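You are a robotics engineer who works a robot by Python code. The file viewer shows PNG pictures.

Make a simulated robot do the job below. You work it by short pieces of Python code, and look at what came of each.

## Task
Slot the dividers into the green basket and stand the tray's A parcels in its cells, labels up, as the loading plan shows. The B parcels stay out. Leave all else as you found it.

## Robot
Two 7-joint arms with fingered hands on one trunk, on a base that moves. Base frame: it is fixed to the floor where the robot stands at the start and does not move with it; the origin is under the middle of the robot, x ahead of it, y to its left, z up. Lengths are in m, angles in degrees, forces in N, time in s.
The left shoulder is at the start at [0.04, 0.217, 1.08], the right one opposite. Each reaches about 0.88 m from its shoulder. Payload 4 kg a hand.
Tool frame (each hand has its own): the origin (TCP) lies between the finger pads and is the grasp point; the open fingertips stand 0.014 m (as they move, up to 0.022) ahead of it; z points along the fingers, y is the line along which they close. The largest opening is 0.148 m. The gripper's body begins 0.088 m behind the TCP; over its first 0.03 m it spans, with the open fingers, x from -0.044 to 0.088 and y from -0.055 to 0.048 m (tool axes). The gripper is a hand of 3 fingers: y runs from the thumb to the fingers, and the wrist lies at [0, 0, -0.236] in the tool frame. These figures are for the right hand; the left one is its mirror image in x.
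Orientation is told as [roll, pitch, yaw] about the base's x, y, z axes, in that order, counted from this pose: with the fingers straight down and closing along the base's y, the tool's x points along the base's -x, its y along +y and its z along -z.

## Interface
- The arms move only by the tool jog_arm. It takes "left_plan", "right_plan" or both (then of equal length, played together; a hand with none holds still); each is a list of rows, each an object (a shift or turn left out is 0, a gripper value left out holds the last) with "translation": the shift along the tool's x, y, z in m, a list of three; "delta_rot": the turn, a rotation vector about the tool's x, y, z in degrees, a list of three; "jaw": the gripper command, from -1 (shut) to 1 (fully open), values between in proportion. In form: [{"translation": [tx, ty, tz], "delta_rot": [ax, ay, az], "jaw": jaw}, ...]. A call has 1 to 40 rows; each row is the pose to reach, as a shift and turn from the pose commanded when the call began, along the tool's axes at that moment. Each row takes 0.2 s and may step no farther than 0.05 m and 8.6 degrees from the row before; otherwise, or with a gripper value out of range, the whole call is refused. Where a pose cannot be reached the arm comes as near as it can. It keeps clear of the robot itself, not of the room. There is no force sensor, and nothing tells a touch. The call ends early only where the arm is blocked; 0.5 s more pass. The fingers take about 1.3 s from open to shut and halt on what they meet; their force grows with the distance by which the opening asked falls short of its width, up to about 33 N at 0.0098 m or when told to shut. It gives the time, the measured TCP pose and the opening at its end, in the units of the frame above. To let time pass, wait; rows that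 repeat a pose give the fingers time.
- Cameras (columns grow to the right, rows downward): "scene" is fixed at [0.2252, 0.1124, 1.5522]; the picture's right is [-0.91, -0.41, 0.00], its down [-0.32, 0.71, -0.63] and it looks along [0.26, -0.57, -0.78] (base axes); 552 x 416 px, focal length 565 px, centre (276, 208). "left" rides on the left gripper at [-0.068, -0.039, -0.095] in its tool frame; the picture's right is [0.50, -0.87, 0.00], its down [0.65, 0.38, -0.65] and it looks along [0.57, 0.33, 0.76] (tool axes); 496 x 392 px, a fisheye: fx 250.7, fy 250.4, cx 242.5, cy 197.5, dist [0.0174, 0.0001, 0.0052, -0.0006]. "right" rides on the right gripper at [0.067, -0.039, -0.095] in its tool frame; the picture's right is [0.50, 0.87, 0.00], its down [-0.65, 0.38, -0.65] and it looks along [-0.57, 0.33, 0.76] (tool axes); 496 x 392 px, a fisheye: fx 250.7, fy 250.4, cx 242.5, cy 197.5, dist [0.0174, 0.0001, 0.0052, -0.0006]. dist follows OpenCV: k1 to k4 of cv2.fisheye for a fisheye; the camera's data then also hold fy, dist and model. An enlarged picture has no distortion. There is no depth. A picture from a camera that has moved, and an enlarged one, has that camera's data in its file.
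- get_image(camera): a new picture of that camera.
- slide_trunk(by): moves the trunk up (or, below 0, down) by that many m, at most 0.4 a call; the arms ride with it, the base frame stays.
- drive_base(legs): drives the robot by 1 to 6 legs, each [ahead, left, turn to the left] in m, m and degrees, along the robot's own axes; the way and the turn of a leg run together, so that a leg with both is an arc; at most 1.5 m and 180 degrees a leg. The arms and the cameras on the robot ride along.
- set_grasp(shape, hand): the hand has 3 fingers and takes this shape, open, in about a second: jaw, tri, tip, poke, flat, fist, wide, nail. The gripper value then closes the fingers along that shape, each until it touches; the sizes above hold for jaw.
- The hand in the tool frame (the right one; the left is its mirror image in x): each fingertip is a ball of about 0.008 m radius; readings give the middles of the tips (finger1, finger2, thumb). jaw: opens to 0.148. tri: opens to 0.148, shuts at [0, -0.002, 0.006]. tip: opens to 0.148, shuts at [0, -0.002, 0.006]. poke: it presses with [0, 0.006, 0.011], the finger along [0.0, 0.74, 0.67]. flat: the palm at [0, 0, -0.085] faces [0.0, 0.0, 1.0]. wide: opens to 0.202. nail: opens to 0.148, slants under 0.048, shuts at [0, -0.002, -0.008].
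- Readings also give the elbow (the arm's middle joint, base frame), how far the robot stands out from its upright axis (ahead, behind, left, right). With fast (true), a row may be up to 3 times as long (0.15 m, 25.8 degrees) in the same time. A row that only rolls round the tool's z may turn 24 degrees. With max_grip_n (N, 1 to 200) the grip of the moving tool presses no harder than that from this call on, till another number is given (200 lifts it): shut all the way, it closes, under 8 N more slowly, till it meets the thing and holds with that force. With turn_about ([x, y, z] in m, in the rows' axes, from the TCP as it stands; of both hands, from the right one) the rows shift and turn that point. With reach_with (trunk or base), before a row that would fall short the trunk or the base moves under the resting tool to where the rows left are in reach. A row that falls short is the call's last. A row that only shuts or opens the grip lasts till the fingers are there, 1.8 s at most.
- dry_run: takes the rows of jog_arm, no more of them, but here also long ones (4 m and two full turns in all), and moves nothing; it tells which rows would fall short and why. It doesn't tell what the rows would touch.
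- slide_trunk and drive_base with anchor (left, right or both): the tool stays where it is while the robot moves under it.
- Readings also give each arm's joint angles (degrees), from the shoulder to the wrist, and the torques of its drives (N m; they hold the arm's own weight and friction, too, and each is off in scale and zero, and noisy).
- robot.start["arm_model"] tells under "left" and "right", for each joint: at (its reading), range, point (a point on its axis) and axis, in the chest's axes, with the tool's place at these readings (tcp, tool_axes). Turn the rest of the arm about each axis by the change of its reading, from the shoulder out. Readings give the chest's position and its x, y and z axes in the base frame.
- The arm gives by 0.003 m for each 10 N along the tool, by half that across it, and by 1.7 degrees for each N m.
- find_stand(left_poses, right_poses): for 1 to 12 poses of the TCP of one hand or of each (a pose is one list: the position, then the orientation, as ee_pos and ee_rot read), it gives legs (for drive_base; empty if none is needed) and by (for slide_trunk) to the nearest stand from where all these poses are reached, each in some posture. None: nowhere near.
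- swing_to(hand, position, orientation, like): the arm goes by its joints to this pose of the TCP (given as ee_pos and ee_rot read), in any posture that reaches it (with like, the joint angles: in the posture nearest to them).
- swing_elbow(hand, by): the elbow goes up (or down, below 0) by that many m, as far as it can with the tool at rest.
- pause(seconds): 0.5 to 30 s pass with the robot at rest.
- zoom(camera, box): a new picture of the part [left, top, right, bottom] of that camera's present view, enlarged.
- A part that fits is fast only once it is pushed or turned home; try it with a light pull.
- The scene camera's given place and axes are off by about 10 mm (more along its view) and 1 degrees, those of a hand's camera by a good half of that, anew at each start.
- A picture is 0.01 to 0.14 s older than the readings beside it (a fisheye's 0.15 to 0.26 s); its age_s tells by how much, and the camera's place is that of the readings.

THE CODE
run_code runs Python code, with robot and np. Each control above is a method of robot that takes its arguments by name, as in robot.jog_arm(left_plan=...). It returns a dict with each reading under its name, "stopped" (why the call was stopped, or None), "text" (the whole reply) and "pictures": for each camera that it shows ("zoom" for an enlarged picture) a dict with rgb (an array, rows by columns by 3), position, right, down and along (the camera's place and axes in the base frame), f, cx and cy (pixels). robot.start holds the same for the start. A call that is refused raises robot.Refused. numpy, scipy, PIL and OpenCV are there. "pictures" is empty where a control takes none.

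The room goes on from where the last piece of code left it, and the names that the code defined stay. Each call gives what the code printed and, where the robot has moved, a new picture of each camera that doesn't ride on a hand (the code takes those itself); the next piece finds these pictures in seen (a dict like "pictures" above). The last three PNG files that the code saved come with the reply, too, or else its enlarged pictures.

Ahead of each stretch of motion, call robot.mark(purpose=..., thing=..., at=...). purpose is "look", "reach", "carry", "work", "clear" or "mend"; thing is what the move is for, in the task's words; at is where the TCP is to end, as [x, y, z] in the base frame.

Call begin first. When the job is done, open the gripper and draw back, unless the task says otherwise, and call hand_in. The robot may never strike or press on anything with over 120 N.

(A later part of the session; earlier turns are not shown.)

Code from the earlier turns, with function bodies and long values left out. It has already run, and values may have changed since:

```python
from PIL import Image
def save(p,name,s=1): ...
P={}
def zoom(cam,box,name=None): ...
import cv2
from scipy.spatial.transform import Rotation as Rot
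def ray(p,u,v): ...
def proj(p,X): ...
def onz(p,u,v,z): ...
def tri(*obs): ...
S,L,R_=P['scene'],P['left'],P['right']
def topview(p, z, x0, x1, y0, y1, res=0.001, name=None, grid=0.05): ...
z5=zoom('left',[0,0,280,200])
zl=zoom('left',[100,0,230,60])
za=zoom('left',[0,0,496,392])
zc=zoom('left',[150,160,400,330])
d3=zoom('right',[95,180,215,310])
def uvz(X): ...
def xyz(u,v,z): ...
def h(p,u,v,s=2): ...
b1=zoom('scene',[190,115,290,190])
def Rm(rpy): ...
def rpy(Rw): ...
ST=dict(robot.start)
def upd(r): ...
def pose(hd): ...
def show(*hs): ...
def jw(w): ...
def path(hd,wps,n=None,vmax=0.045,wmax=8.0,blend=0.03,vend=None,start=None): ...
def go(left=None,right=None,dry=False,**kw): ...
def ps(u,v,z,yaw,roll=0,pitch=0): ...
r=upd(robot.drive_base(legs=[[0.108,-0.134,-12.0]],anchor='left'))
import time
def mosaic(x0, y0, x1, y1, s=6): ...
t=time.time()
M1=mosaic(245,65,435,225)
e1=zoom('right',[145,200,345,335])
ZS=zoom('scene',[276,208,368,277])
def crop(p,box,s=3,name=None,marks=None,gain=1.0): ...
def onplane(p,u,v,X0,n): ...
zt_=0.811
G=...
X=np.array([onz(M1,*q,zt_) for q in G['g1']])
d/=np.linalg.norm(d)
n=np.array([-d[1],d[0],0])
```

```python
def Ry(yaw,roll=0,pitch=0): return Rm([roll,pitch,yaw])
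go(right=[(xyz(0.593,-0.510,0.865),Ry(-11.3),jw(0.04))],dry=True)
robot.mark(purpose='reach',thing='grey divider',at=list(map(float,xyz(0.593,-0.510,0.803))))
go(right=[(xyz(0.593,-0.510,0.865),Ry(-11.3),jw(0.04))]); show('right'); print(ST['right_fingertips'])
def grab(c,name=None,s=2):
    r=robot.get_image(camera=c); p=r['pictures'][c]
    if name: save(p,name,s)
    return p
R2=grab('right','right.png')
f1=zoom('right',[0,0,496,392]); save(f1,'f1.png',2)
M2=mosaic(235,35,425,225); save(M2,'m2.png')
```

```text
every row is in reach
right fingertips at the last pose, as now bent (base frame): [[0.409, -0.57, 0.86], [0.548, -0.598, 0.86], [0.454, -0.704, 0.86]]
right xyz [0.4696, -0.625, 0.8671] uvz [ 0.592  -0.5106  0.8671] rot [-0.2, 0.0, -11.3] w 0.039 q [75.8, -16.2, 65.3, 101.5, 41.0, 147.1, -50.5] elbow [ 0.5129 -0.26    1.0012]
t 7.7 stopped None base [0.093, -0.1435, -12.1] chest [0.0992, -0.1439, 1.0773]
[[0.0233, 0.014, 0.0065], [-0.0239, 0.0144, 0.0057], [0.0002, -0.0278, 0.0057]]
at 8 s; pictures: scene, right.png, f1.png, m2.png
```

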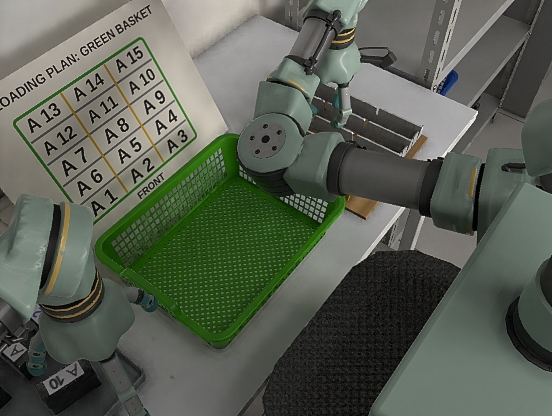

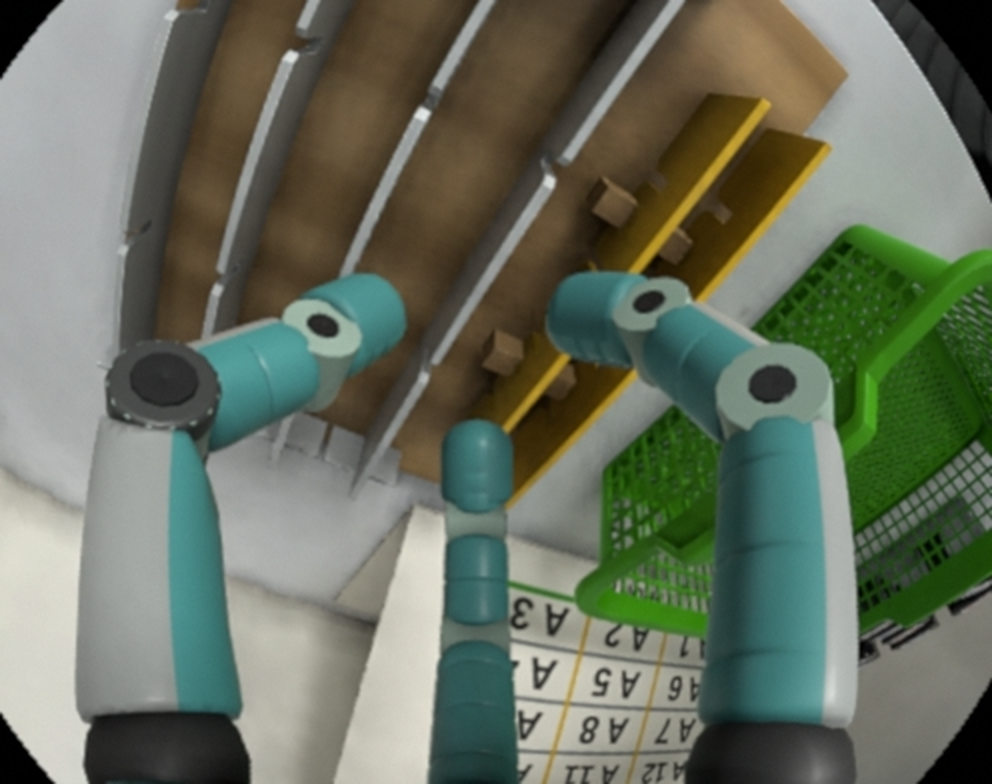

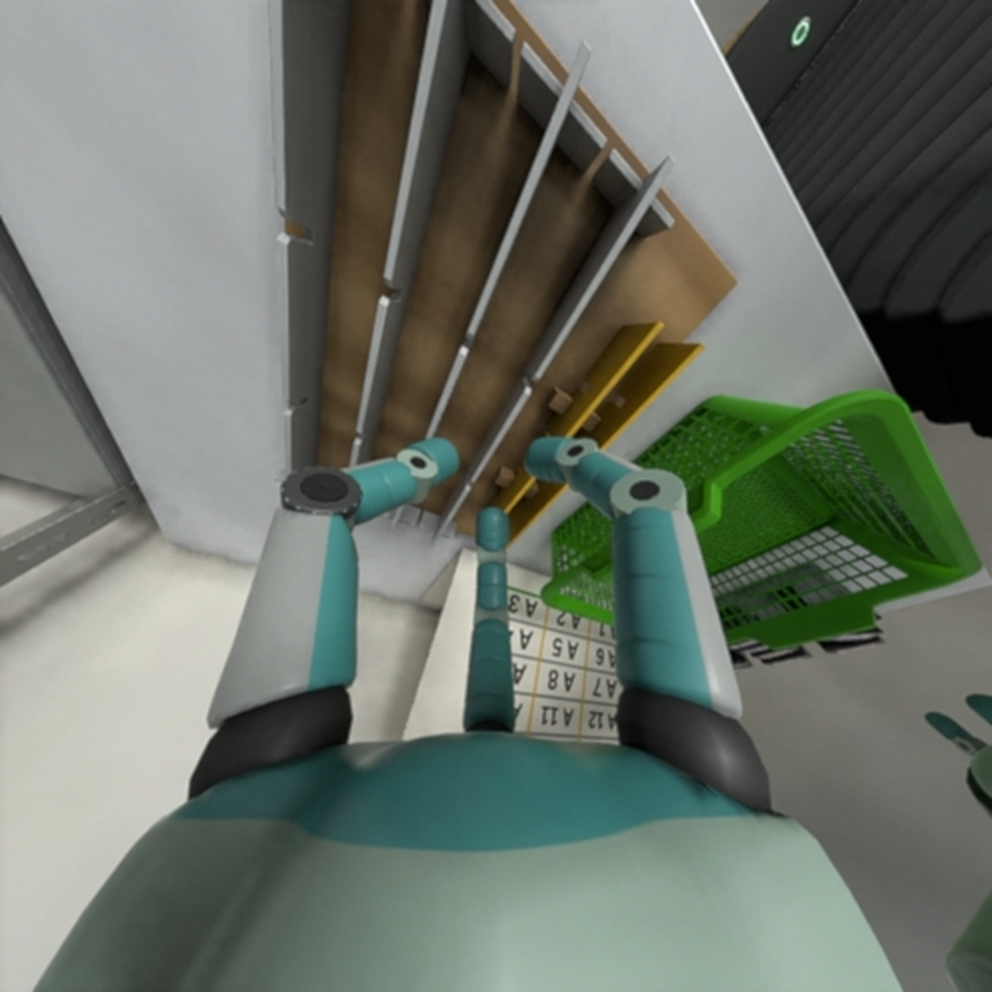

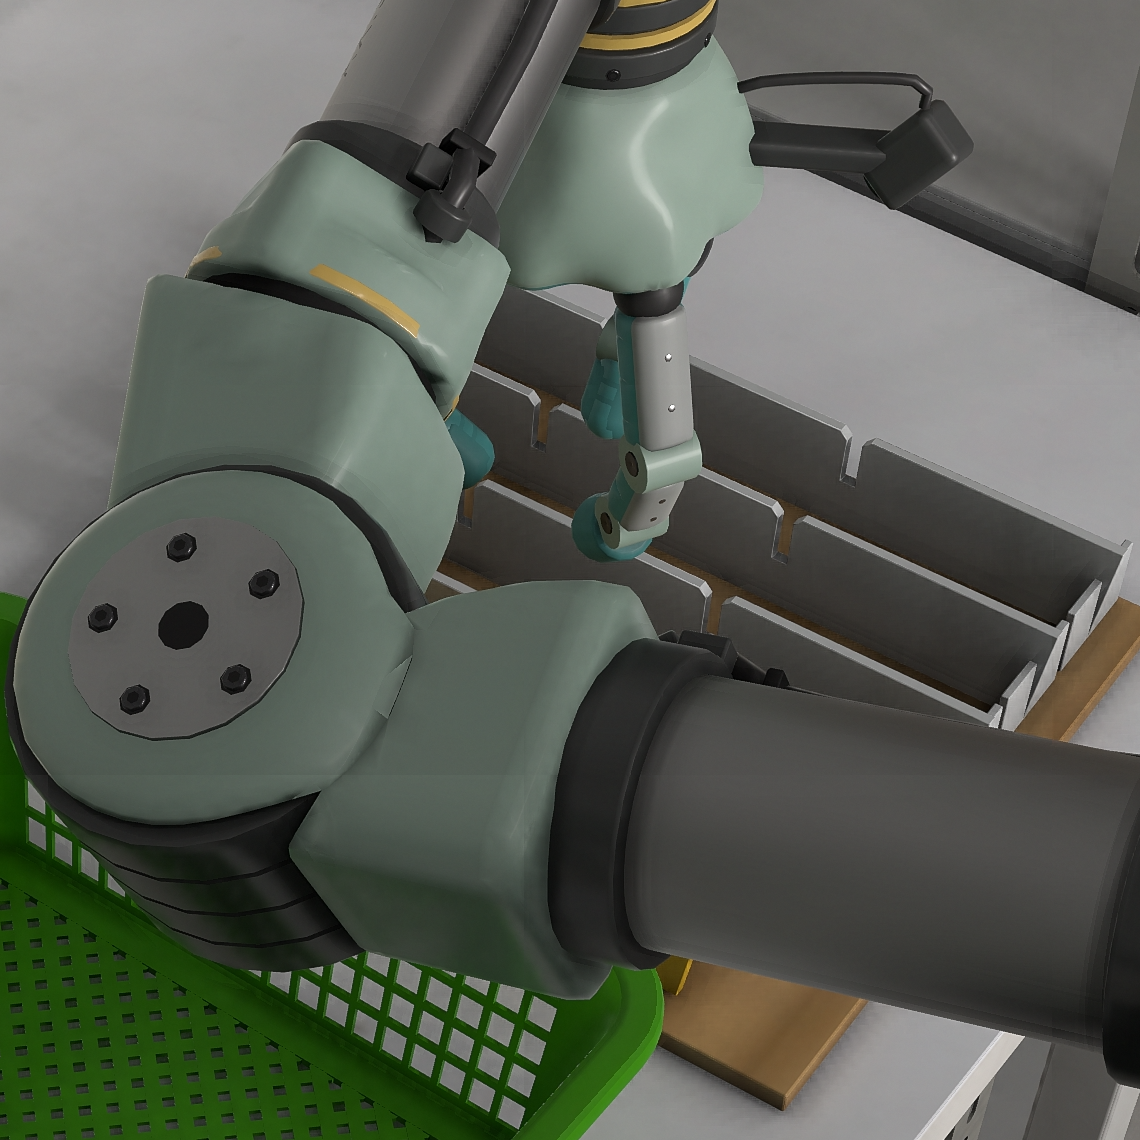

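```python
from scipy.optimize import least_squares
AM=robot.start['arm_model']
def fk(hd,q,chest=None):
    m=AM[hd]; cp,ca=chest or (np.array(ST['chest position']),np.array(ST['chest axes']))
    Rr=np.eye(3);t=np.zeros(3);pts=[]
    for i in range(7):
        a=np.array(m['axis'][i]);a/=np.linalg.norm(a);p=np.array(m['point'][i])
        pts.append(Rr@p+t)
        Ri=Rot.from_rotvec(a*np.radians(q[i]-m['at'][i])).as_matrix()
        t=Rr@(p-Ri@p)+t; Rr=Rr@Ri
    tcp=Rr@np.array(m['tcp'])+t; Rt=Rr@np.array(m['tool_axes']).T
    C=ca.T
    return C@tcp+cp,C@Rt,np.array([C@p+cp for p in pts])
for hd in('left','right'):
    p,Rt,pts=fk(hd,ST[hd+'_joint angles']); print(p,rpy(Rt),pts[3],ST[hd+'_ee_pos'],ST[hd+'_elbow'])
def ik(hd,p,Rw,q0,fix=None,chest=None,reg=1e-3):
    rg=np.array(AM[hd]['range']); q0=np.clip(q0,rg[:,0]+.5,rg[:,1]-.5)
    def f(q):
        a,b,pts=fk(hd,q,chest)
        r=[*(a-p)*1000,*np.degrees(Rot.from_matrix(b@Rw.T).as_rotvec())*3,*(reg*(q-q0))]
        if fix: r.append((q[fix[0]]-fix[1])*3)
        return r
    s=least_squares(f,q0,bounds=(rg[:,0],rg[:,1]),max_nfev=60)
    return s.x,np.linalg.norm(s.fun[:6]),fk(hd,s.x,chest)[2]
q=np.array(ST['right_joint angles']); p,Rw=pose('right')
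for q3 in list(range(65,148,15))+list(range(50,-148,-15)):
    if q3==50: q=np.array(ST['right_joint angles'])
    q,e,pts=ik('right',p,Rw,q,fix=(2,q3)); print(q3,np.round(q),round(e,1),uvz(pts[3]))
f2=zoom('right',[220,0,440,200]); save(f2,'f2.png',2)
f3=zoom('right',[140,120,330,320]); save(f3,'f3.png',2)
f4=zoom('right',[30,0,240,200]); save(f4,'f4.png',2)
```

```text
[ 0.516  -0.0443  0.926 ] [-0.3184 -0.3952 -0.4652] [0.4938 0.2355 1.1542] [0.5191, -0.0468, 0.9252] [0.4922, 0.2326, 1.1561]
[ 0.4658 -0.6224  0.8691] [ -0.3131  -0.3095 -11.3705] [ 0.4467 -0.3614  1.0027] [0.4696, -0.625, 0.8671] [0.4457, -0.3633, 1.0012]
65 [ 75. -16.  65. 100.  41. 148. -50.] 0.0 [ 0.5138 -0.2618  1.0007]
80 [ 86. -19.  80. 100.  50. 123. -34.] 0.0 [ 0.5178 -0.2441  1.0588]
95 [ 97. -19.  95. 100.  52. 104. -24.] 0.0 [ 0.5155 -0.2415  1.1176]
110 [107. -17. 110. 100.  50.  87. -14.] 0.0 [ 0.5072 -0.2538  1.1756]
125 [118. -12. 125. 100.  45.  70.  -3.] 0.0 [ 0.4924 -0.2823  1.2308]
140 [127.  -4. 140. 100.  34.  54.  13.] 0.0 [ 0.4704 -0.3296  1.2782]
50 [ 68. -14.  54. 102.  33. 164. -61.] 13.4 [ 0.503  -0.2673  0.9593]
35 [ 62. -15.  45. 104.  36. 164. -57.] 35.8 [ 0.4883 -0.2608  0.9266]
20 [ 55. -14.  35. 107.  40. 164. -51.] 58.2 [ 0.4702 -0.2602  0.893 ]
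5 [ 48. -13.  26. 110.  44. 164. -45.] 80.5 [ 0.4488 -0.2666  0.8594]
-10 [ 41.  -9.  17. 112.  50. 164. -37.] 102.9 [ 0.424  -0.2831  0.8265]
-25 [ 34.  -1.   5. 116.  62. 164. -22.] 128.4 [ 0.3898 -0.3296  0.7909]
-40 [ 53.  52. -36. 107. 164. 164.  48.] 49.1 [ 0.3699 -0.6096  0.9544]
-55 [ 60.  52. -47. 108. 164. 164.  53.] 60.6 [ 0.3815 -0.6095  0.9759]
-70 [ 66.  53. -59. 109. 164. 164.  58.] 75.1 [ 0.3911 -0.6087  0.997 ]
-85 [ 73.  53. -71. 112. 164. 164.  64.] 91.1 [ 0.3991 -0.6075  1.0183]
-100 [ 80.  53. -82. 116. 164. 164.  71.] 107.9 [ 0.4061 -0.6053  1.0398]
-115 [ 86.  52. -94. 121. 164. 164.  78.] 124.9 [ 0.4128 -0.6014  1.0614]
-130 [  92.   50. -105.  125.  164.  164.   86.] 141.8 [ 0.4202 -0.5949  1.0827]
-145 [ 110.   66. -144.  144.  164.  100.  154.] 161.5 [ 0.3285 -0.6589  1.1137]
at 8 s; pictures: f2.png, f3.png, f4.png
```

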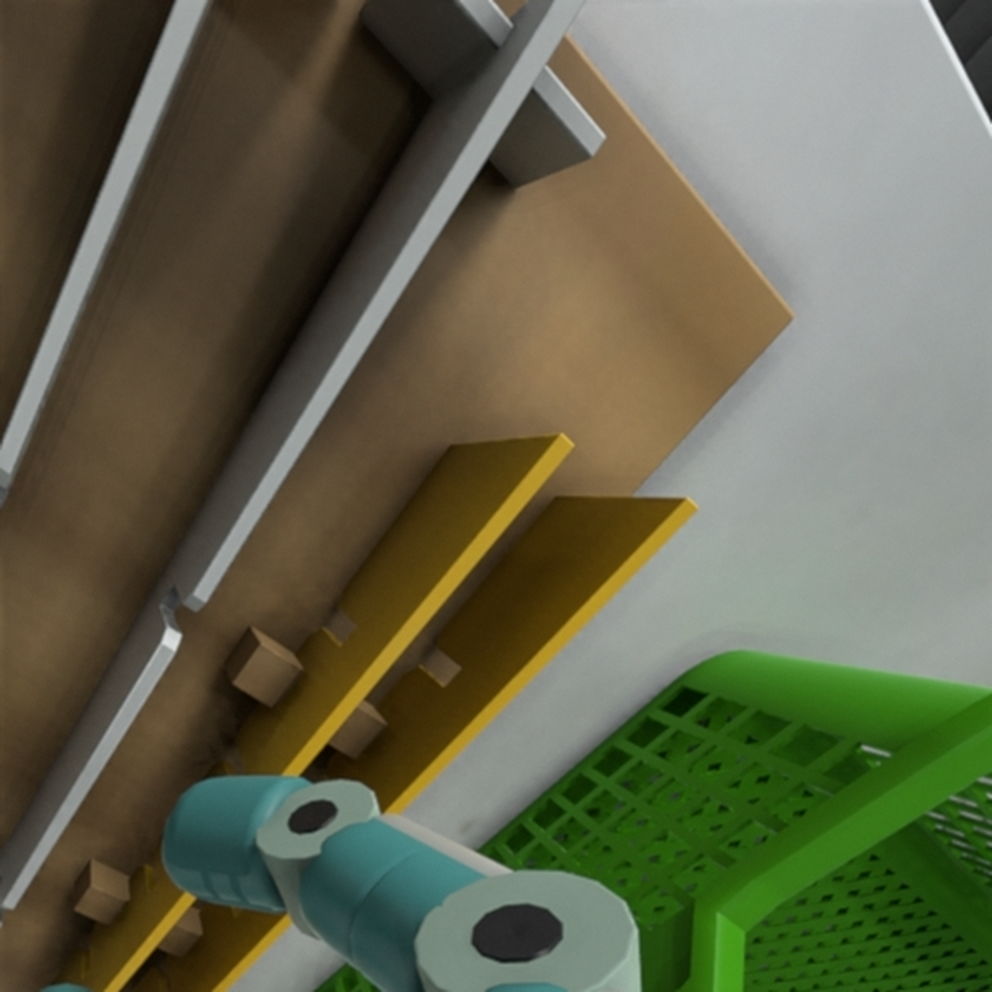

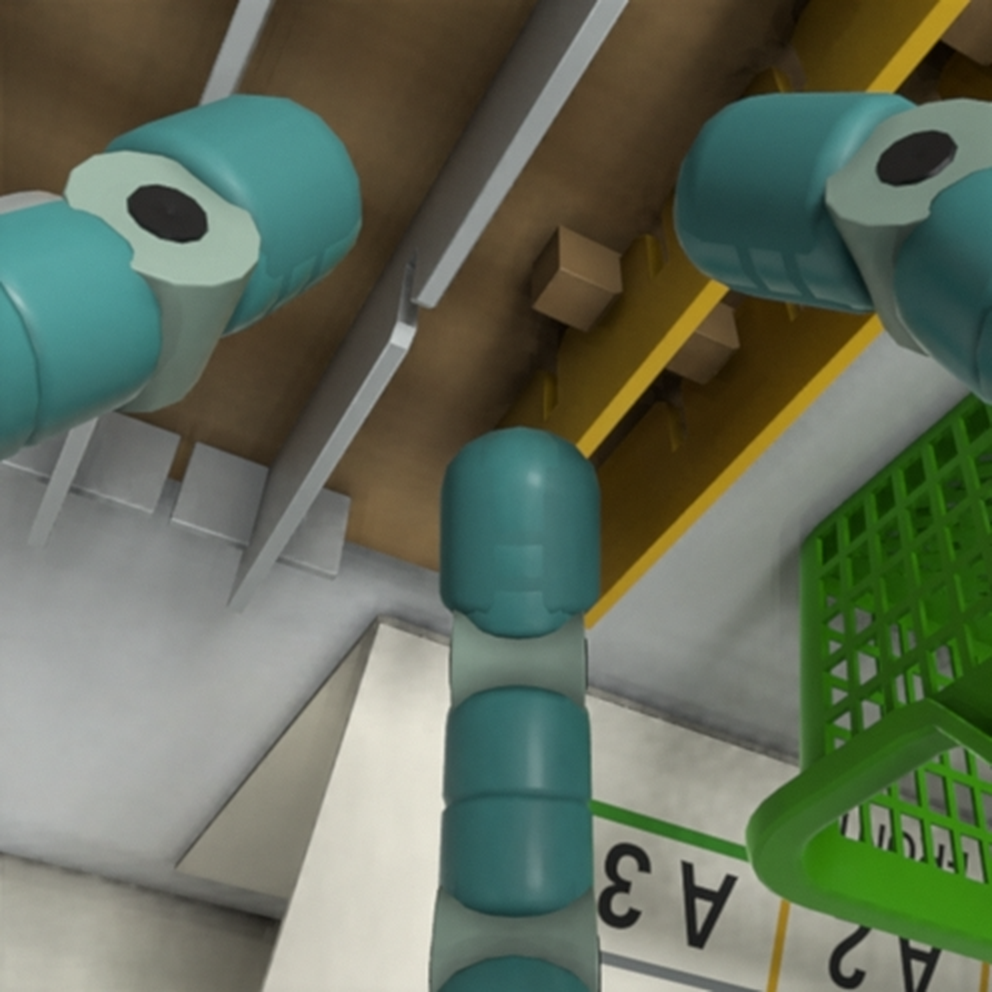

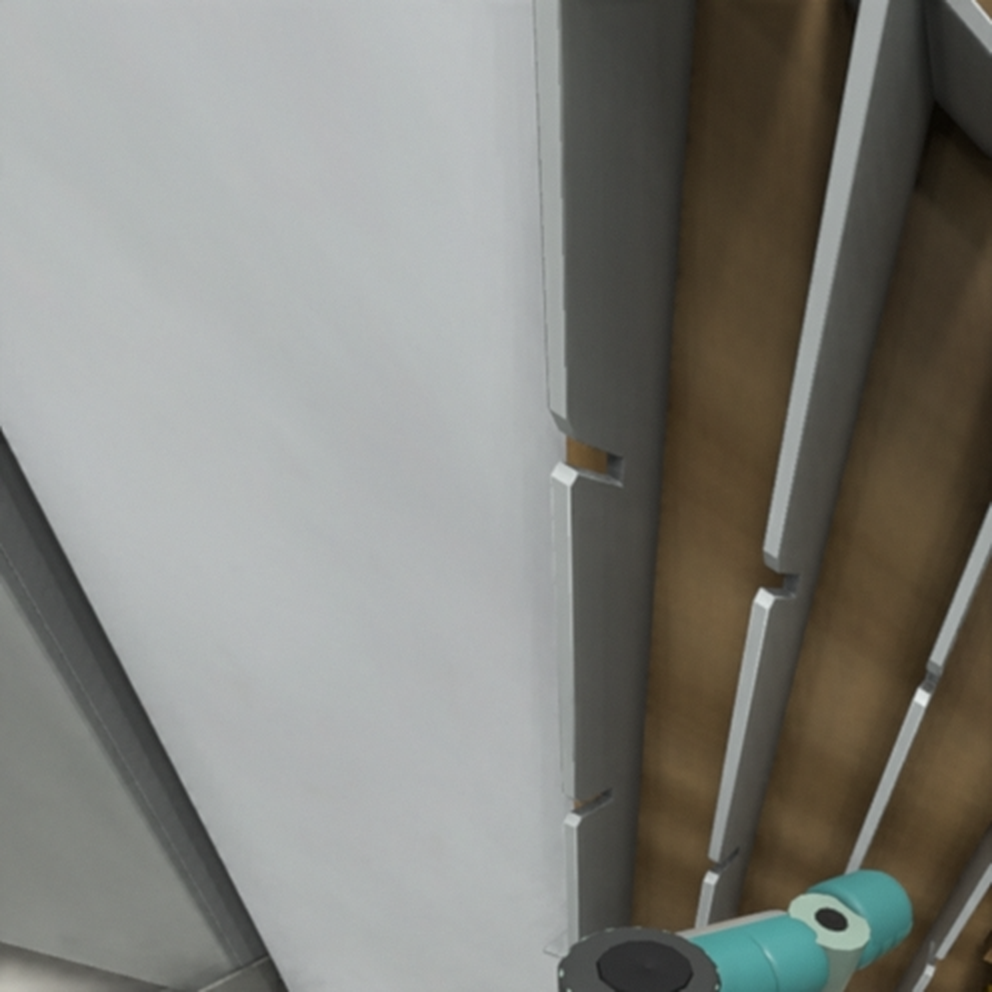

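```python
go(right=[(xyz(0.593,-0.510,0.93),Ry(-11.3)),(xyz(0.66,-0.21,0.93),Ry(78)),(xyz(0.66,-0.21,0.80),Ry(78))],dry=True)
go(right=[(xyz(0.593,-0.510,0.93),Ry(-11.3)),(xyz(0.53,-0.21,0.93),Ry(-102)),(xyz(0.53,-0.21,0.80),Ry(-102))],dry=True)
rng=np.random.default_rng(0)
def allik(hd,p,Rw,q3s,n=12,chest=None):
    rg=np.array(AM[hd]['range']); out=[]
    for q3 in q3s:
        for i in range(n):
            q0=rng.uniform(rg[:,0],rg[:,1]); q0[0]=90;q0[1]=20;q0[2]=q3;q0[3]=90
            q,e,pts=ik(hd,p,Rw,q0,fix=(2,q3),chest=chest)
            if e<1 and not any(np.abs(q-o[0]).max()<3 for o in out): out.append((q,uvz(pts[3])))
    return out
for nm,p,y in[('rack',xyz(.593,-.51,.80),-11.3),('rack4',xyz(.597,-.65,.80),-11.3),('rear',xyz(.66,-.21,.8),78),('front',xyz(.53,-.21,.8),78),('front',xyz(.53,-.21,.8),-102)]:
    print(nm,y)
    for q,e in allik('right',p,Ry(y),[-120,-95,95,130],n=8): print('  ',np.round(q),e)
```

```text
right hand would fall short: row 7, 8, 9, 10, 11, 12, 13, 14, 15, 16, 17 (row 7: the arm would meet the robot's body; short by 0.016 m and 5.0 degrees; another posture of the arm reaches the last pose; with reach_with the robot looks for a place from which the rows are in reach)
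right fingertips at the last pose, as now bent (base frame): [[0.582, -0.365, 0.793], [0.592, -0.318, 0.794], [0.628, -0.35, 0.794]]
right hand would fall short: row 6, 7, 8, 9, 10, 11, 12, 13, 14, 15, 16, 17 (row 6: the arm would meet the robot's body; short by 0.024 m and 7.0 degrees; another posture of the arm reaches the last pose; with reach_with the robot looks for a place from which the rows are in reach)
right fingertips at the last pose, as now bent (base frame): [[0.493, -0.296, 0.794], [0.483, -0.343, 0.793], [0.447, -0.311, 0.793]]
rack -11.3
   [ 105.   61. -120.   99. -110.   86.  100.] [ 0.3598 -0.6405  1.1171]
   [  88.   64.  -95.   99.  119. -100.  -24.] [ 0.3522 -0.6475  1.0695]
   [  88.   64.  -95.   99. -123.  100.   94.] [ 0.3522 -0.6475  1.0695]
   [  88.  -19.   95.   99.  -55. -102. -140.] [ 0.5175 -0.2424  1.0623]
   [ 88. -19.  95.  99.  61. 102. -23.] [ 0.5175 -0.2424  1.0622]
   [112.  -9. 130.  99.  54.  62.  -3.] [ 0.5086 -0.2964  1.1946]
   [ 112.   -9.  130.   99.  -93.  -62. -150.] [ 0.5086 -0.2964  1.1947]
rack4 -11.3
   [ 104.   67. -120.   79.  125.  -89.  -56.] [ 0.3266 -0.6606  1.105 ]
   [ 104.   67. -120.   79. -107.   89.   71.] [ 0.3266 -0.6606  1.1049]
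   [ 88.  69. -95.  79. 121. -99. -51.] [ 0.3202 -0.6647  1.0703]
   [ 88.   3.  95.  79.  59. 102. -24.] [ 0.526  -0.381   1.0612]
   [  88.    3.   95.   79.  -57. -102. -141.] [ 0.526  -0.3811  1.0612]
   [ 110.   12.  130.   79. -107.  -64. -146.] [ 0.5004 -0.4326  1.182 ]
   [110.  12. 130.  79.  38.  64.  -0.] [ 0.5004 -0.4326  1.1821]
rear 78
   [ 103.   18. -120.   86.  127.  -77.  -97.] [ 0.5129 -0.4215  1.1435]
   [ 103.   18. -120.   86.  -96.   77.   40.] [ 0.5129 -0.4215  1.1435]
   [  88.   22.  -95.   86. -123.  101.   32.] [ 0.5119 -0.445   1.0649]
   [  88.   22.  -95.   86.  120. -101.  -85.] [ 0.5119 -0.445   1.065 ]
front 78
   [ 106.   24. -120.  118.  114.  -74.  -70.] [ 0.498  -0.4571  1.1618]
   [ 106.   24. -120.  118. -107.   74.   69.] [ 0.4979 -0.4571  1.1618]
   [  87.   29.  -95.  118.  117. -103.  -59.] [ 0.4958 -0.4861  1.0605]
   [  87.   29.  -95.  118. -127.  103.   57.] [ 0.4958 -0.4861  1.0605]
front -102
   [ 106.   24. -120.  118.  114.  -74.  110.] [ 0.4979 -0.4573  1.1618]
   [ 106.   24. -120.  118. -107.   74. -111.] [ 0.4979 -0.4573  1.1618]
   [  87.   29.  -95.  118.  117. -103.  121.] [ 0.4958 -0.4862  1.0605]
   [  87.   29.  -95.  118. -127.  103. -123.] [ 0.4958 -0.4863  1.0605]
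at 8 s; pictures: scene
```

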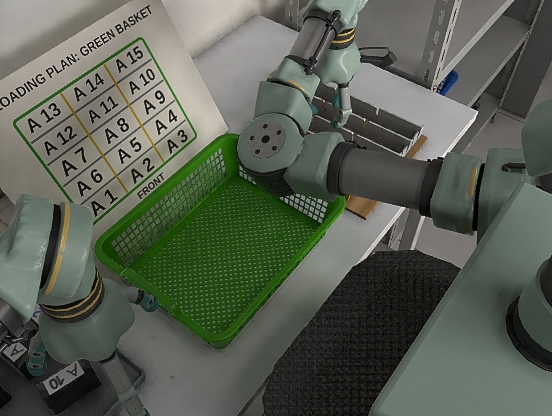

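```python
q0=np.array(ST['right_joint angles'])
for y in(-11.3,168.7):
  for q,e in allik('right',xyz(.593,-.51,.90),Ry(y),[-100],n=10):
    print(y,np.round(q),e)
    for s in np.linspace(0,1,9):
        p,Rt,pts=fk('right',q0+(q-q0)*s); print('     ',round(s,2),uvz(p),'wrist',uvz(pts[5]),'elbow',uvz(pts[3]),'z',Rt[:,2])
```

```text
-11.3 [ 105.   63. -100.   99. -120.  112.   88.] [ 0.3495 -0.6462  1.1225]
      0.0 [ 0.5877 -0.5089  0.8691] wrist [ 0.5865 -0.5076  1.1047] elbow [ 0.5134 -0.258   1.0027] z [ 0.0042 -0.0064 -1.    ]
      0.12 [ 0.4976 -0.6049  1.021 ] wrist [ 0.5599 -0.5112  1.228 ] elbow [ 0.526  -0.3147  1.0324] z [-0.3429 -0.3324 -0.8786]
      0.25 [ 0.3857 -0.598   1.1729] wrist [ 0.5288 -0.4799  1.3181] elbow [ 0.5274 -0.369   1.0616] z [-0.7005 -0.3606 -0.6159]
      0.38 [ 0.3041 -0.495   1.274 ] wrist [ 0.511  -0.431   1.3668] elbow [ 0.5189 -0.4209  1.0877] z [-0.9159 -0.0785 -0.3936]
      0.5 [ 0.297  -0.3528  1.2936] wrist [ 0.5156 -0.3862  1.3747] elbow [ 0.5015 -0.4709  1.1088] z [-0.8766  0.3363 -0.3441]
      0.62 [ 0.3692 -0.25    1.2342] wrist [ 0.5405 -0.3654  1.3477] elbow [ 0.4759 -0.5192  1.1235] z [-0.6058  0.6334 -0.4815]
      0.75 [ 0.4811 -0.2444  1.1253] wrist [ 0.5734 -0.3804  1.294 ] elbow [ 0.442  -0.5655  1.1311] z [-0.2596  0.6478 -0.7163]
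      0.88 [ 0.5713 -0.3441  1.0044] wrist [ 0.5966 -0.4322  1.2214] elbow [ 0.3998 -0.6086  1.1309] z [-0.0254  0.3883 -0.9212]
      1.0 [ 0.593 -0.51   0.9  ] wrist [ 0.5931 -0.51    1.1356] elbow [ 0.3495 -0.6462  1.1225] z [ 0.  0. -1.]
-11.3 [ 105.   63. -100.   99.  134. -112.  -19.] [ 0.3495 -0.6462  1.1225]
      0.0 [ 0.5877 -0.5089  0.8691] wrist [ 0.5865 -0.5076  1.1047] elbow [ 0.5134 -0.258   1.0027] z [ 0.0042 -0.0064 -1.    ]
      0.12 [ 0.5496 -0.6675  1.052 ] wrist [ 0.5599 -0.5112  1.228 ] elbow [ 0.526  -0.3147  1.0324] z [-0.1838 -0.639  -0.7469]
      0.25 [ 0.4883 -0.7117  1.3067] wrist [ 0.5288 -0.4798  1.3181] elbow [ 0.5274 -0.369   1.0616] z [-0.3772 -0.9249 -0.0483]
      0.38 [ 0.4471 -0.5872  1.5312] wrist [ 0.511  -0.4309  1.3668] elbow [ 0.5189 -0.4209  1.0877] z [-0.4062 -0.5905  0.6974]
      0.5 [ 0.4827 -0.3625  1.6068] wrist [ 0.5157 -0.3862  1.3747] elbow [ 0.5015 -0.4709  1.1088] z [-0.1148  0.1277  0.9852]
      0.62 [ 0.593  -0.19    1.4961] wrist [ 0.5405 -0.3653  1.3477] elbow [ 0.4759 -0.5192  1.1236] z [0.3761 0.6792 0.6302]
      0.75 [ 0.6955 -0.1805  1.2686] wrist [ 0.5734 -0.3804  1.294 ] elbow [ 0.442  -0.5655  1.1311] z [ 0.6874  0.7183 -0.1077]
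      0.88 [ 0.7002 -0.32    1.042 ] wrist [ 0.5967 -0.4322  1.2214] elbow [ 0.3998 -0.6086  1.1309] z [ 0.5312  0.3714 -0.7616]
      1.0 [ 0.593 -0.51   0.9  ] wrist [ 0.5931 -0.51    1.1356] elbow [ 0.3495 -0.6462  1.1225] z [ 0.  0. -1.]
168.7 [ 105.   63. -100.   99.  134. -112.  161.] [ 0.3494 -0.6463  1.1225]
      0.0 [ 0.5877 -0.5089  0.8691] wrist [ 0.5865 -0.5076  1.1047] elbow [ 0.5134 -0.258   1.0027] z [ 0.0042 -0.0064 -1.    ]
      0.12 [ 0.5496 -0.6675  1.052 ] wrist [ 0.5599 -0.5112  1.228 ] elbow [ 0.526  -0.3147  1.0324] z [-0.1838 -0.639  -0.7469]
      0.25 [ 0.4883 -0.7117  1.3067] wrist [ 0.5288 -0.4799  1.3181] elbow [ 0.5274 -0.369   1.0616] z [-0.3773 -0.9248 -0.0483]
      0.38 [ 0.447  -0.5872  1.5311] wrist [ 0.5109 -0.4309  1.3669] elbow [ 0.5189 -0.4209  1.0877] z [-0.4065 -0.5903  0.6974]
      0.5 [ 0.4826 -0.3626  1.6068] wrist [ 0.5155 -0.3862  1.3747] elbow [ 0.5015 -0.4709  1.1088] z [-0.1151  0.1279  0.9851]
      0.62 [ 0.5928 -0.1901  1.4962] wrist [ 0.5404 -0.3653  1.3477] elbow [ 0.4759 -0.5192  1.1236] z [0.3759 0.6795 0.6301]
      0.75 [ 0.6955 -0.1805  1.2687] wrist [ 0.5733 -0.3804  1.294 ] elbow [ 0.442  -0.5656  1.1312] z [ 0.6872  0.7184 -0.1078]
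      0.88 [ 0.7002 -0.32    1.042 ] wrist [ 0.5965 -0.4322  1.2214] elbow [ 0.3997 -0.6086  1.1309] z [ 0.5311  0.3715 -0.7616]
      1.0 [ 0.593 -0.51   0.9  ] wrist [ 0.5929 -0.51    1.1356] elbow [ 0.3494 -0.6463  1.1225] z [ 0.  0. -1.]
168.7 [ 105.   63. -100.   99. -120.  112.  -92.] [ 0.3494 -0.6463  1.1225]
      0.0 [ 0.5877 -0.5089  0.8691] wrist [ 0.5865 -0.5076  1.1047] elbow [ 0.5134 -0.258   1.0027] z [ 0.0042 -0.0064 -1.    ]
      0.12 [ 0.4976 -0.605   1.021 ] wrist [ 0.5599 -0.5113  1.228 ] elbow [ 0.526  -0.3147  1.0324] z [-0.3428 -0.3324 -0.8787]
      0.25 [ 0.3856 -0.598   1.173 ] wrist [ 0.5288 -0.4799  1.3181] elbow [ 0.5274 -0.369   1.0616] z [-0.7004 -0.3605 -0.616 ]
      0.38 [ 0.304  -0.4949  1.274 ] wrist [ 0.5109 -0.431   1.3668] elbow [ 0.5189 -0.4209  1.0877] z [-0.9158 -0.0785 -0.3939]
      0.5 [ 0.2969 -0.3527  1.2935] wrist [ 0.5155 -0.3862  1.3747] elbow [ 0.5015 -0.4709  1.1088] z [-0.8765  0.3363 -0.3444]
      0.62 [ 0.3692 -0.25    1.2341] wrist [ 0.5404 -0.3654  1.3477] elbow [ 0.4759 -0.5192  1.1236] z [-0.6057  0.6332 -0.4819]
      0.75 [ 0.4811 -0.2444  1.1252] wrist [ 0.5733 -0.3804  1.294 ] elbow [ 0.442  -0.5656  1.1311] z [-0.2596  0.6475 -0.7165]
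      0.88 [ 0.5713 -0.3441  1.0044] wrist [ 0.5965 -0.4322  1.2214] elbow [ 0.3997 -0.6086  1.1309] z [-0.0254  0.3881 -0.9213]
      1.0 [ 0.593 -0.51   0.9  ] wrist [ 0.5929 -0.51    1.1356] elbow [ 0.3494 -0.6463  1.1225] z [ 0.  0. -1.]
at 8 s; pictures: none, as the robot has not moved
```

```python
def camof(p):
    if np.linalg.norm(np.array(p['position'])-S['position'])<1e-3: return 'scene'
    return p.get('cam','right')
OFF={'scene':np.zeros(6),'right':np.zeros(6),'left':np.zeros(6)}
def cor(p,off=None):
    if p.get('corrected'): return p
    o=(off or OFF)[camof(p)]
    A=np.stack([p['right'],p['down'],p['along']],1)
    u_,_,vt=np.linalg.svd(A);A=u_@vt
    q=dict(p); q['position']=np.array(p['position'])+A@o[:3]
    B=A@Rot.from_rotvec(o[3:6]).as_matrix()
    q['right'],q['down'],q['along']=B[:,0],B[:,1],B[:,2]; q['corrected']=True
    return q
for p in(L,P['left1'],z5,zl,za,zc): p['cam']='left'
def H(p,u,v): return (p,u/2,v/2)
def O(p,u,v): return (p,u,v)
OB={
'board':[H(f2,794,317),O(M1,724,914),H(e1,907,422)],
'y2n':[H(f2,574,443),O(M1,682,666),H(d3,761,489),H(e1,771,544)],
'y1n':[H(f2,697,507),O(M1,646,738),H(d3,894,531),H(e1,840,556)],
'y1f':[H(f3,592,629),O(M1,39,429),H(d3,451,879),H(e1,546,753)],
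'y2f':[O(M1,81,368),H(d3,340,855)],
'g1s1':[H(f2,203,603),O(M1,598,508),H(d3,455,519)],
'g1s2':[H(f2,177,647),O(M1,564,491),H(d3,433,543)],
'g1s3':[H(f3,434,306),O(M1,346,386),H(d3,288,697)],
'g1s4':[H(f3,407,349),O(M1,315,369),H(d3,272,713)],
'g1f':[H(f3,241,611),O(M1,86,260),H(d3,148,842)],
'g1n':[H(d3,667,303),H(e1,735,463),O(M1,856.5,634.3),H(f1,675,160)],
'g1w':[H(f2,606,138),O(M1,807,696.3),H(d3,756,307),H(e1,764,450)],
'g4s1':[H(f4,567,420),O(M1,813,264),H(e1,261,489)],
'g4s2':[H(f4,569,482),O(M1,780,248),H(e1,251,503)],
'g3s1':[H(f4,778,558),O(M1,744,341),H(e1,381,520)],
'g3s2':[H(f4,768,604),O(M1,711,324),H(e1,369,534)],
'g4f':[H(e1,109,695),O(M1,318,44)],
'g4n':[H(e1,371,343),O(M1,1062,375)],
'g2n':[H(e1,624,427),O(M1,927,544),H(d3,433,184),H(f1,591,48)],
'plan':[H(f3,380,622),H(b1,425,160),H(d3,321,802)],
}
p2,Rw2=pose('right'); tips2=np.array(ST['right_fingertips'])@Rw2.T+p2
KN=[(M2,604,528,tips2[0],0.0015),(f3,521/2,507/2,tips2[2-1],0.001)]
print(proj(f3,tips2)*2,proj(M2,tips2))
def BA(OB,KN,flat=(),cams=('scene','right'),verbose=True):
    names=list(OB); X0=np.array([tri(*[(cor(p),u,v) for p,u,v in OB[k]])[0] for k in names])
    views=sorted({tuple(np.round(p['position'],4)) for k in names for p,u,v in OB[k] if camof(p)!='scene'}|{tuple(np.round(k[0]['position'],4)) for k in KN if camof(k[0])!='scene'})
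    nc=len(cams)*6; nv=len(views)*6
    def f(x,rep=False):
        off=dict(OFF); r=[]
        for i,c in enumerate(cams):
            off[c]=x[6*i:6*i+6]; s=1 if c=='scene' else 0.6
            r+=list(off[c][:3]/(np.array([.006,.006,.012])*s))+list(off[c][3:]/(np.radians(.7)*s))
        vo=x[nc:nc+nv].reshape(-1,6); r+=list((vo/np.array([.0005]*3+[np.radians(.12)]*3)).ravel())
        X=x[nc+nv:].reshape(-1,3); cache={}
        def cp(p,tool=False):
            key=(id(p),tool)
            if key not in cache:
                c=camof(p); o=off[c]
                if c!='scene' and not tool: o=o+vo[views.index(tuple(np.round(p['position'],4)))]
                cache[key]=cor(p,{c:o})
            return cache[key]
        for k,Xk in zip(names,X):
            ee=[]
            for p,u,v in OB[k]:
                q=cp(p); d=np.linalg.norm(Xk-q['position']); e=(proj(q,Xk)[0]-[u,v])
                r+=list(e/(1.0 if camof(p)=='scene' else 0.9)); ee.append(round(float(np.hypot(*e)),1))
            if rep: print(k,uvz(Xk),ee)
        for p,u,v,Xk,sg in KN:
            q=cp(p,True); e=(proj(q,Xk)[0]-[u,v])*np.linalg.norm(Xk-q['position'])/q['f']; r+=list(e/sg)
            if rep: print('known',e)
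        for grp in flat:
            z=np.array([X[names.index(k),2] for k in grp]); r+=list((z-z.mean())/0.0002)
        return np.array(r)
    x0=np.r_[np.concatenate([OFF[c] for c in cams]),np.zeros(nv),X0.ravel()]
    s=least_squares(f,x0,x_scale=0.001,loss='soft_l1',f_scale=2.0)
    for i,c in enumerate(cams): OFF[c]=s.x[6*i:6*i+6].copy(); print(c,OFF[c][:3]*1000,np.degrees(OFF[c][3:]))
    if verbose: f(s.x,True); print('views',s.x[nc:nc+nv].reshape(-1,6)*np.array([1000]*3+[57.3]*3))
    return dict(zip(names,s.x[nc+nv:].reshape(-1,3)))
FL=[[k for k in OB if k[0] in 'gy' and k!='g1w']]
XB=BA(OB,KN,FL)
print(proj(cor(f3),tips2)*2,proj(cor(M2),tips2))
```

```text
[[752.6431 217.5253]
 [537.7834 484.0406]
 [310.1503 214.0687]] [[561.8023 558.5939]
 [429.331  494.7766]
 [571.5413 450.0787]]
scene [-8.317  -1.8199 -7.4994] [-0.7977 -0.1275 -0.2775]
right [ 1.8901 -1.1418  6.1447] [ 0.15   -0.233  -0.2719]
board [ 0.4421 -0.4219  0.7569] [0.5, 0.6, 1.0]
y2n [ 0.489  -0.4638  0.798 ] [0.3, 1.5, 1.5, 0.8]
y1n [ 0.4827 -0.4339  0.7978] [0.3, 0.7, 0.9, 0.4]
y1f [ 0.7056 -0.4264  0.7978] [1.2, 0.8, 0.6, 0.5]
y2f [ 0.7126 -0.4568  0.7978] [0.2, 0.8]
g1s1 [ 0.5456 -0.5054  0.7975] [2.1, 1.5, 1.4]
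g1s2 [ 0.5569 -0.5048  0.7976] [1.1, 1.9, 1.4]
g1s3 [ 0.6398 -0.5023  0.7977] [0.4, 1.3, 1.0]
g1s4 [ 0.6516 -0.502   0.7977] [0.2, 0.9, 0.7]
g1f [ 0.7434 -0.499   0.7976] [0.7, 0.7, 0.3]
g1n [ 0.4538 -0.5079  0.7976] [0.1, 0.9, 1.0, 0.9]
g1w [ 0.458  -0.4887  0.7835] [0.4, 0.9, 0.4, 0.3]
g4s1 [ 0.5498 -0.6434  0.7977] [1.1, 1.8, 0.9]
g4s2 [ 0.5615 -0.6432  0.7978] [1.2, 1.5, 0.4]
g3s1 [ 0.5483 -0.5972  0.7977] [1.0, 1.0, 0.3]
g3s2 [ 0.56   -0.5972  0.7978] [1.9, 2.5, 1.1]
g4f [ 0.7479 -0.6375  0.7977] [0.4, 0.2]
g4n [ 0.4578 -0.6458  0.7978] [0.4, 0.2]
g2n [ 0.4552 -0.554   0.7976] [0.2, 1.8, 0.9, 0.6]
plan [ 0.7854 -0.4487  0.754 ] [0.4, 0.1, 0.3]
known [-0.0018 -0.0019]
known [ 0.0007 -0.0008]
views [[-0.0398  0.2079 -0.2657 -0.1655  0.0297  0.062 ]
 [-0.1045 -0.0986  0.2062  0.13   -0.0184 -0.0893]
 [ 0.0077  0.057   0.0569  0.0078 -0.0549  0.0051]]
[[751.1718 224.0863]
 [526.7089 500.8656]
 [284.6386 218.5191]] [[597.9656 521.5907]
 [466.0986 457.2071]
 [607.63   413.1258]]
at 8 s; pictures: none, as the robot has not moved
```

```python
def ball(p,X,r,s=1):
    d=X-p['position']; d/=np.linalg.norm(d); a=np.cross(d,[0.3,0.2,1]);a/=np.linalg.norm(a);b=np.cross(d,a)
    t=np.linspace(0,2*np.pi,40); return proj(p,X+r*(np.outer(np.cos(t),a)+np.outer(np.sin(t),b)))*s
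def overlay(p,polys=(),balls=(),s=1,name=None,gain=1.0,box=None,col=(255,0,0),r=0.008,pts=()):
    q=cor(p)
    if box: q=crop(q,box,s); s_=1; im=q['rgb']
    else: im=cv2.resize(q['rgb'].astype(np.uint8),None,fx=s,fy=s,interpolation=cv2.INTER_CUBIC); s_=s
    im=np.ascontiguousarray(np.clip(255*(im/255.)**(1/gain),0,255).astype(np.uint8))
    def dr(uv): 
        if np.all(np.isfinite(uv)) and np.abs(uv).max()<1e5: cv2.polylines(im,[np.round((uv-0.5)*16).astype(np.int32)],False,col,1,cv2.LINE_AA,4)
    for X in balls: dr(ball(q,X,r,s_))
    for Pl in polys:
        Pl=np.array(Pl); D=np.concatenate([np.linspace(a,b,12) for a,b in zip(Pl[:-1],Pl[1:])]); dr(proj(q,D)*s_)
    for X in pts:
        uv=proj(q,X)[0]*s_; dr(np.array([uv-[4,0],uv+[4,0]])); dr(np.array([uv-[0,4],uv+[0,4]]))
    if name: Image.fromarray(im).save(name)
    return im
def tips(hd):
    p,Rw=pose(hd); return np.array(ST[hd+'_fingertips'])@Rw.T+p
overlay(f3,balls=tips2,s=2,name='o1.png')
overlay(M2,balls=tips2,s=3,box=(420,280,760,600),name='o2.png')
M3=mosaic(10,270,180,416); overlay(M3,balls=tips('left'),name='o3.png',gain=1.4);
```

```text
at 8 s; pictures: o1.png, o2.png, o3.png
```

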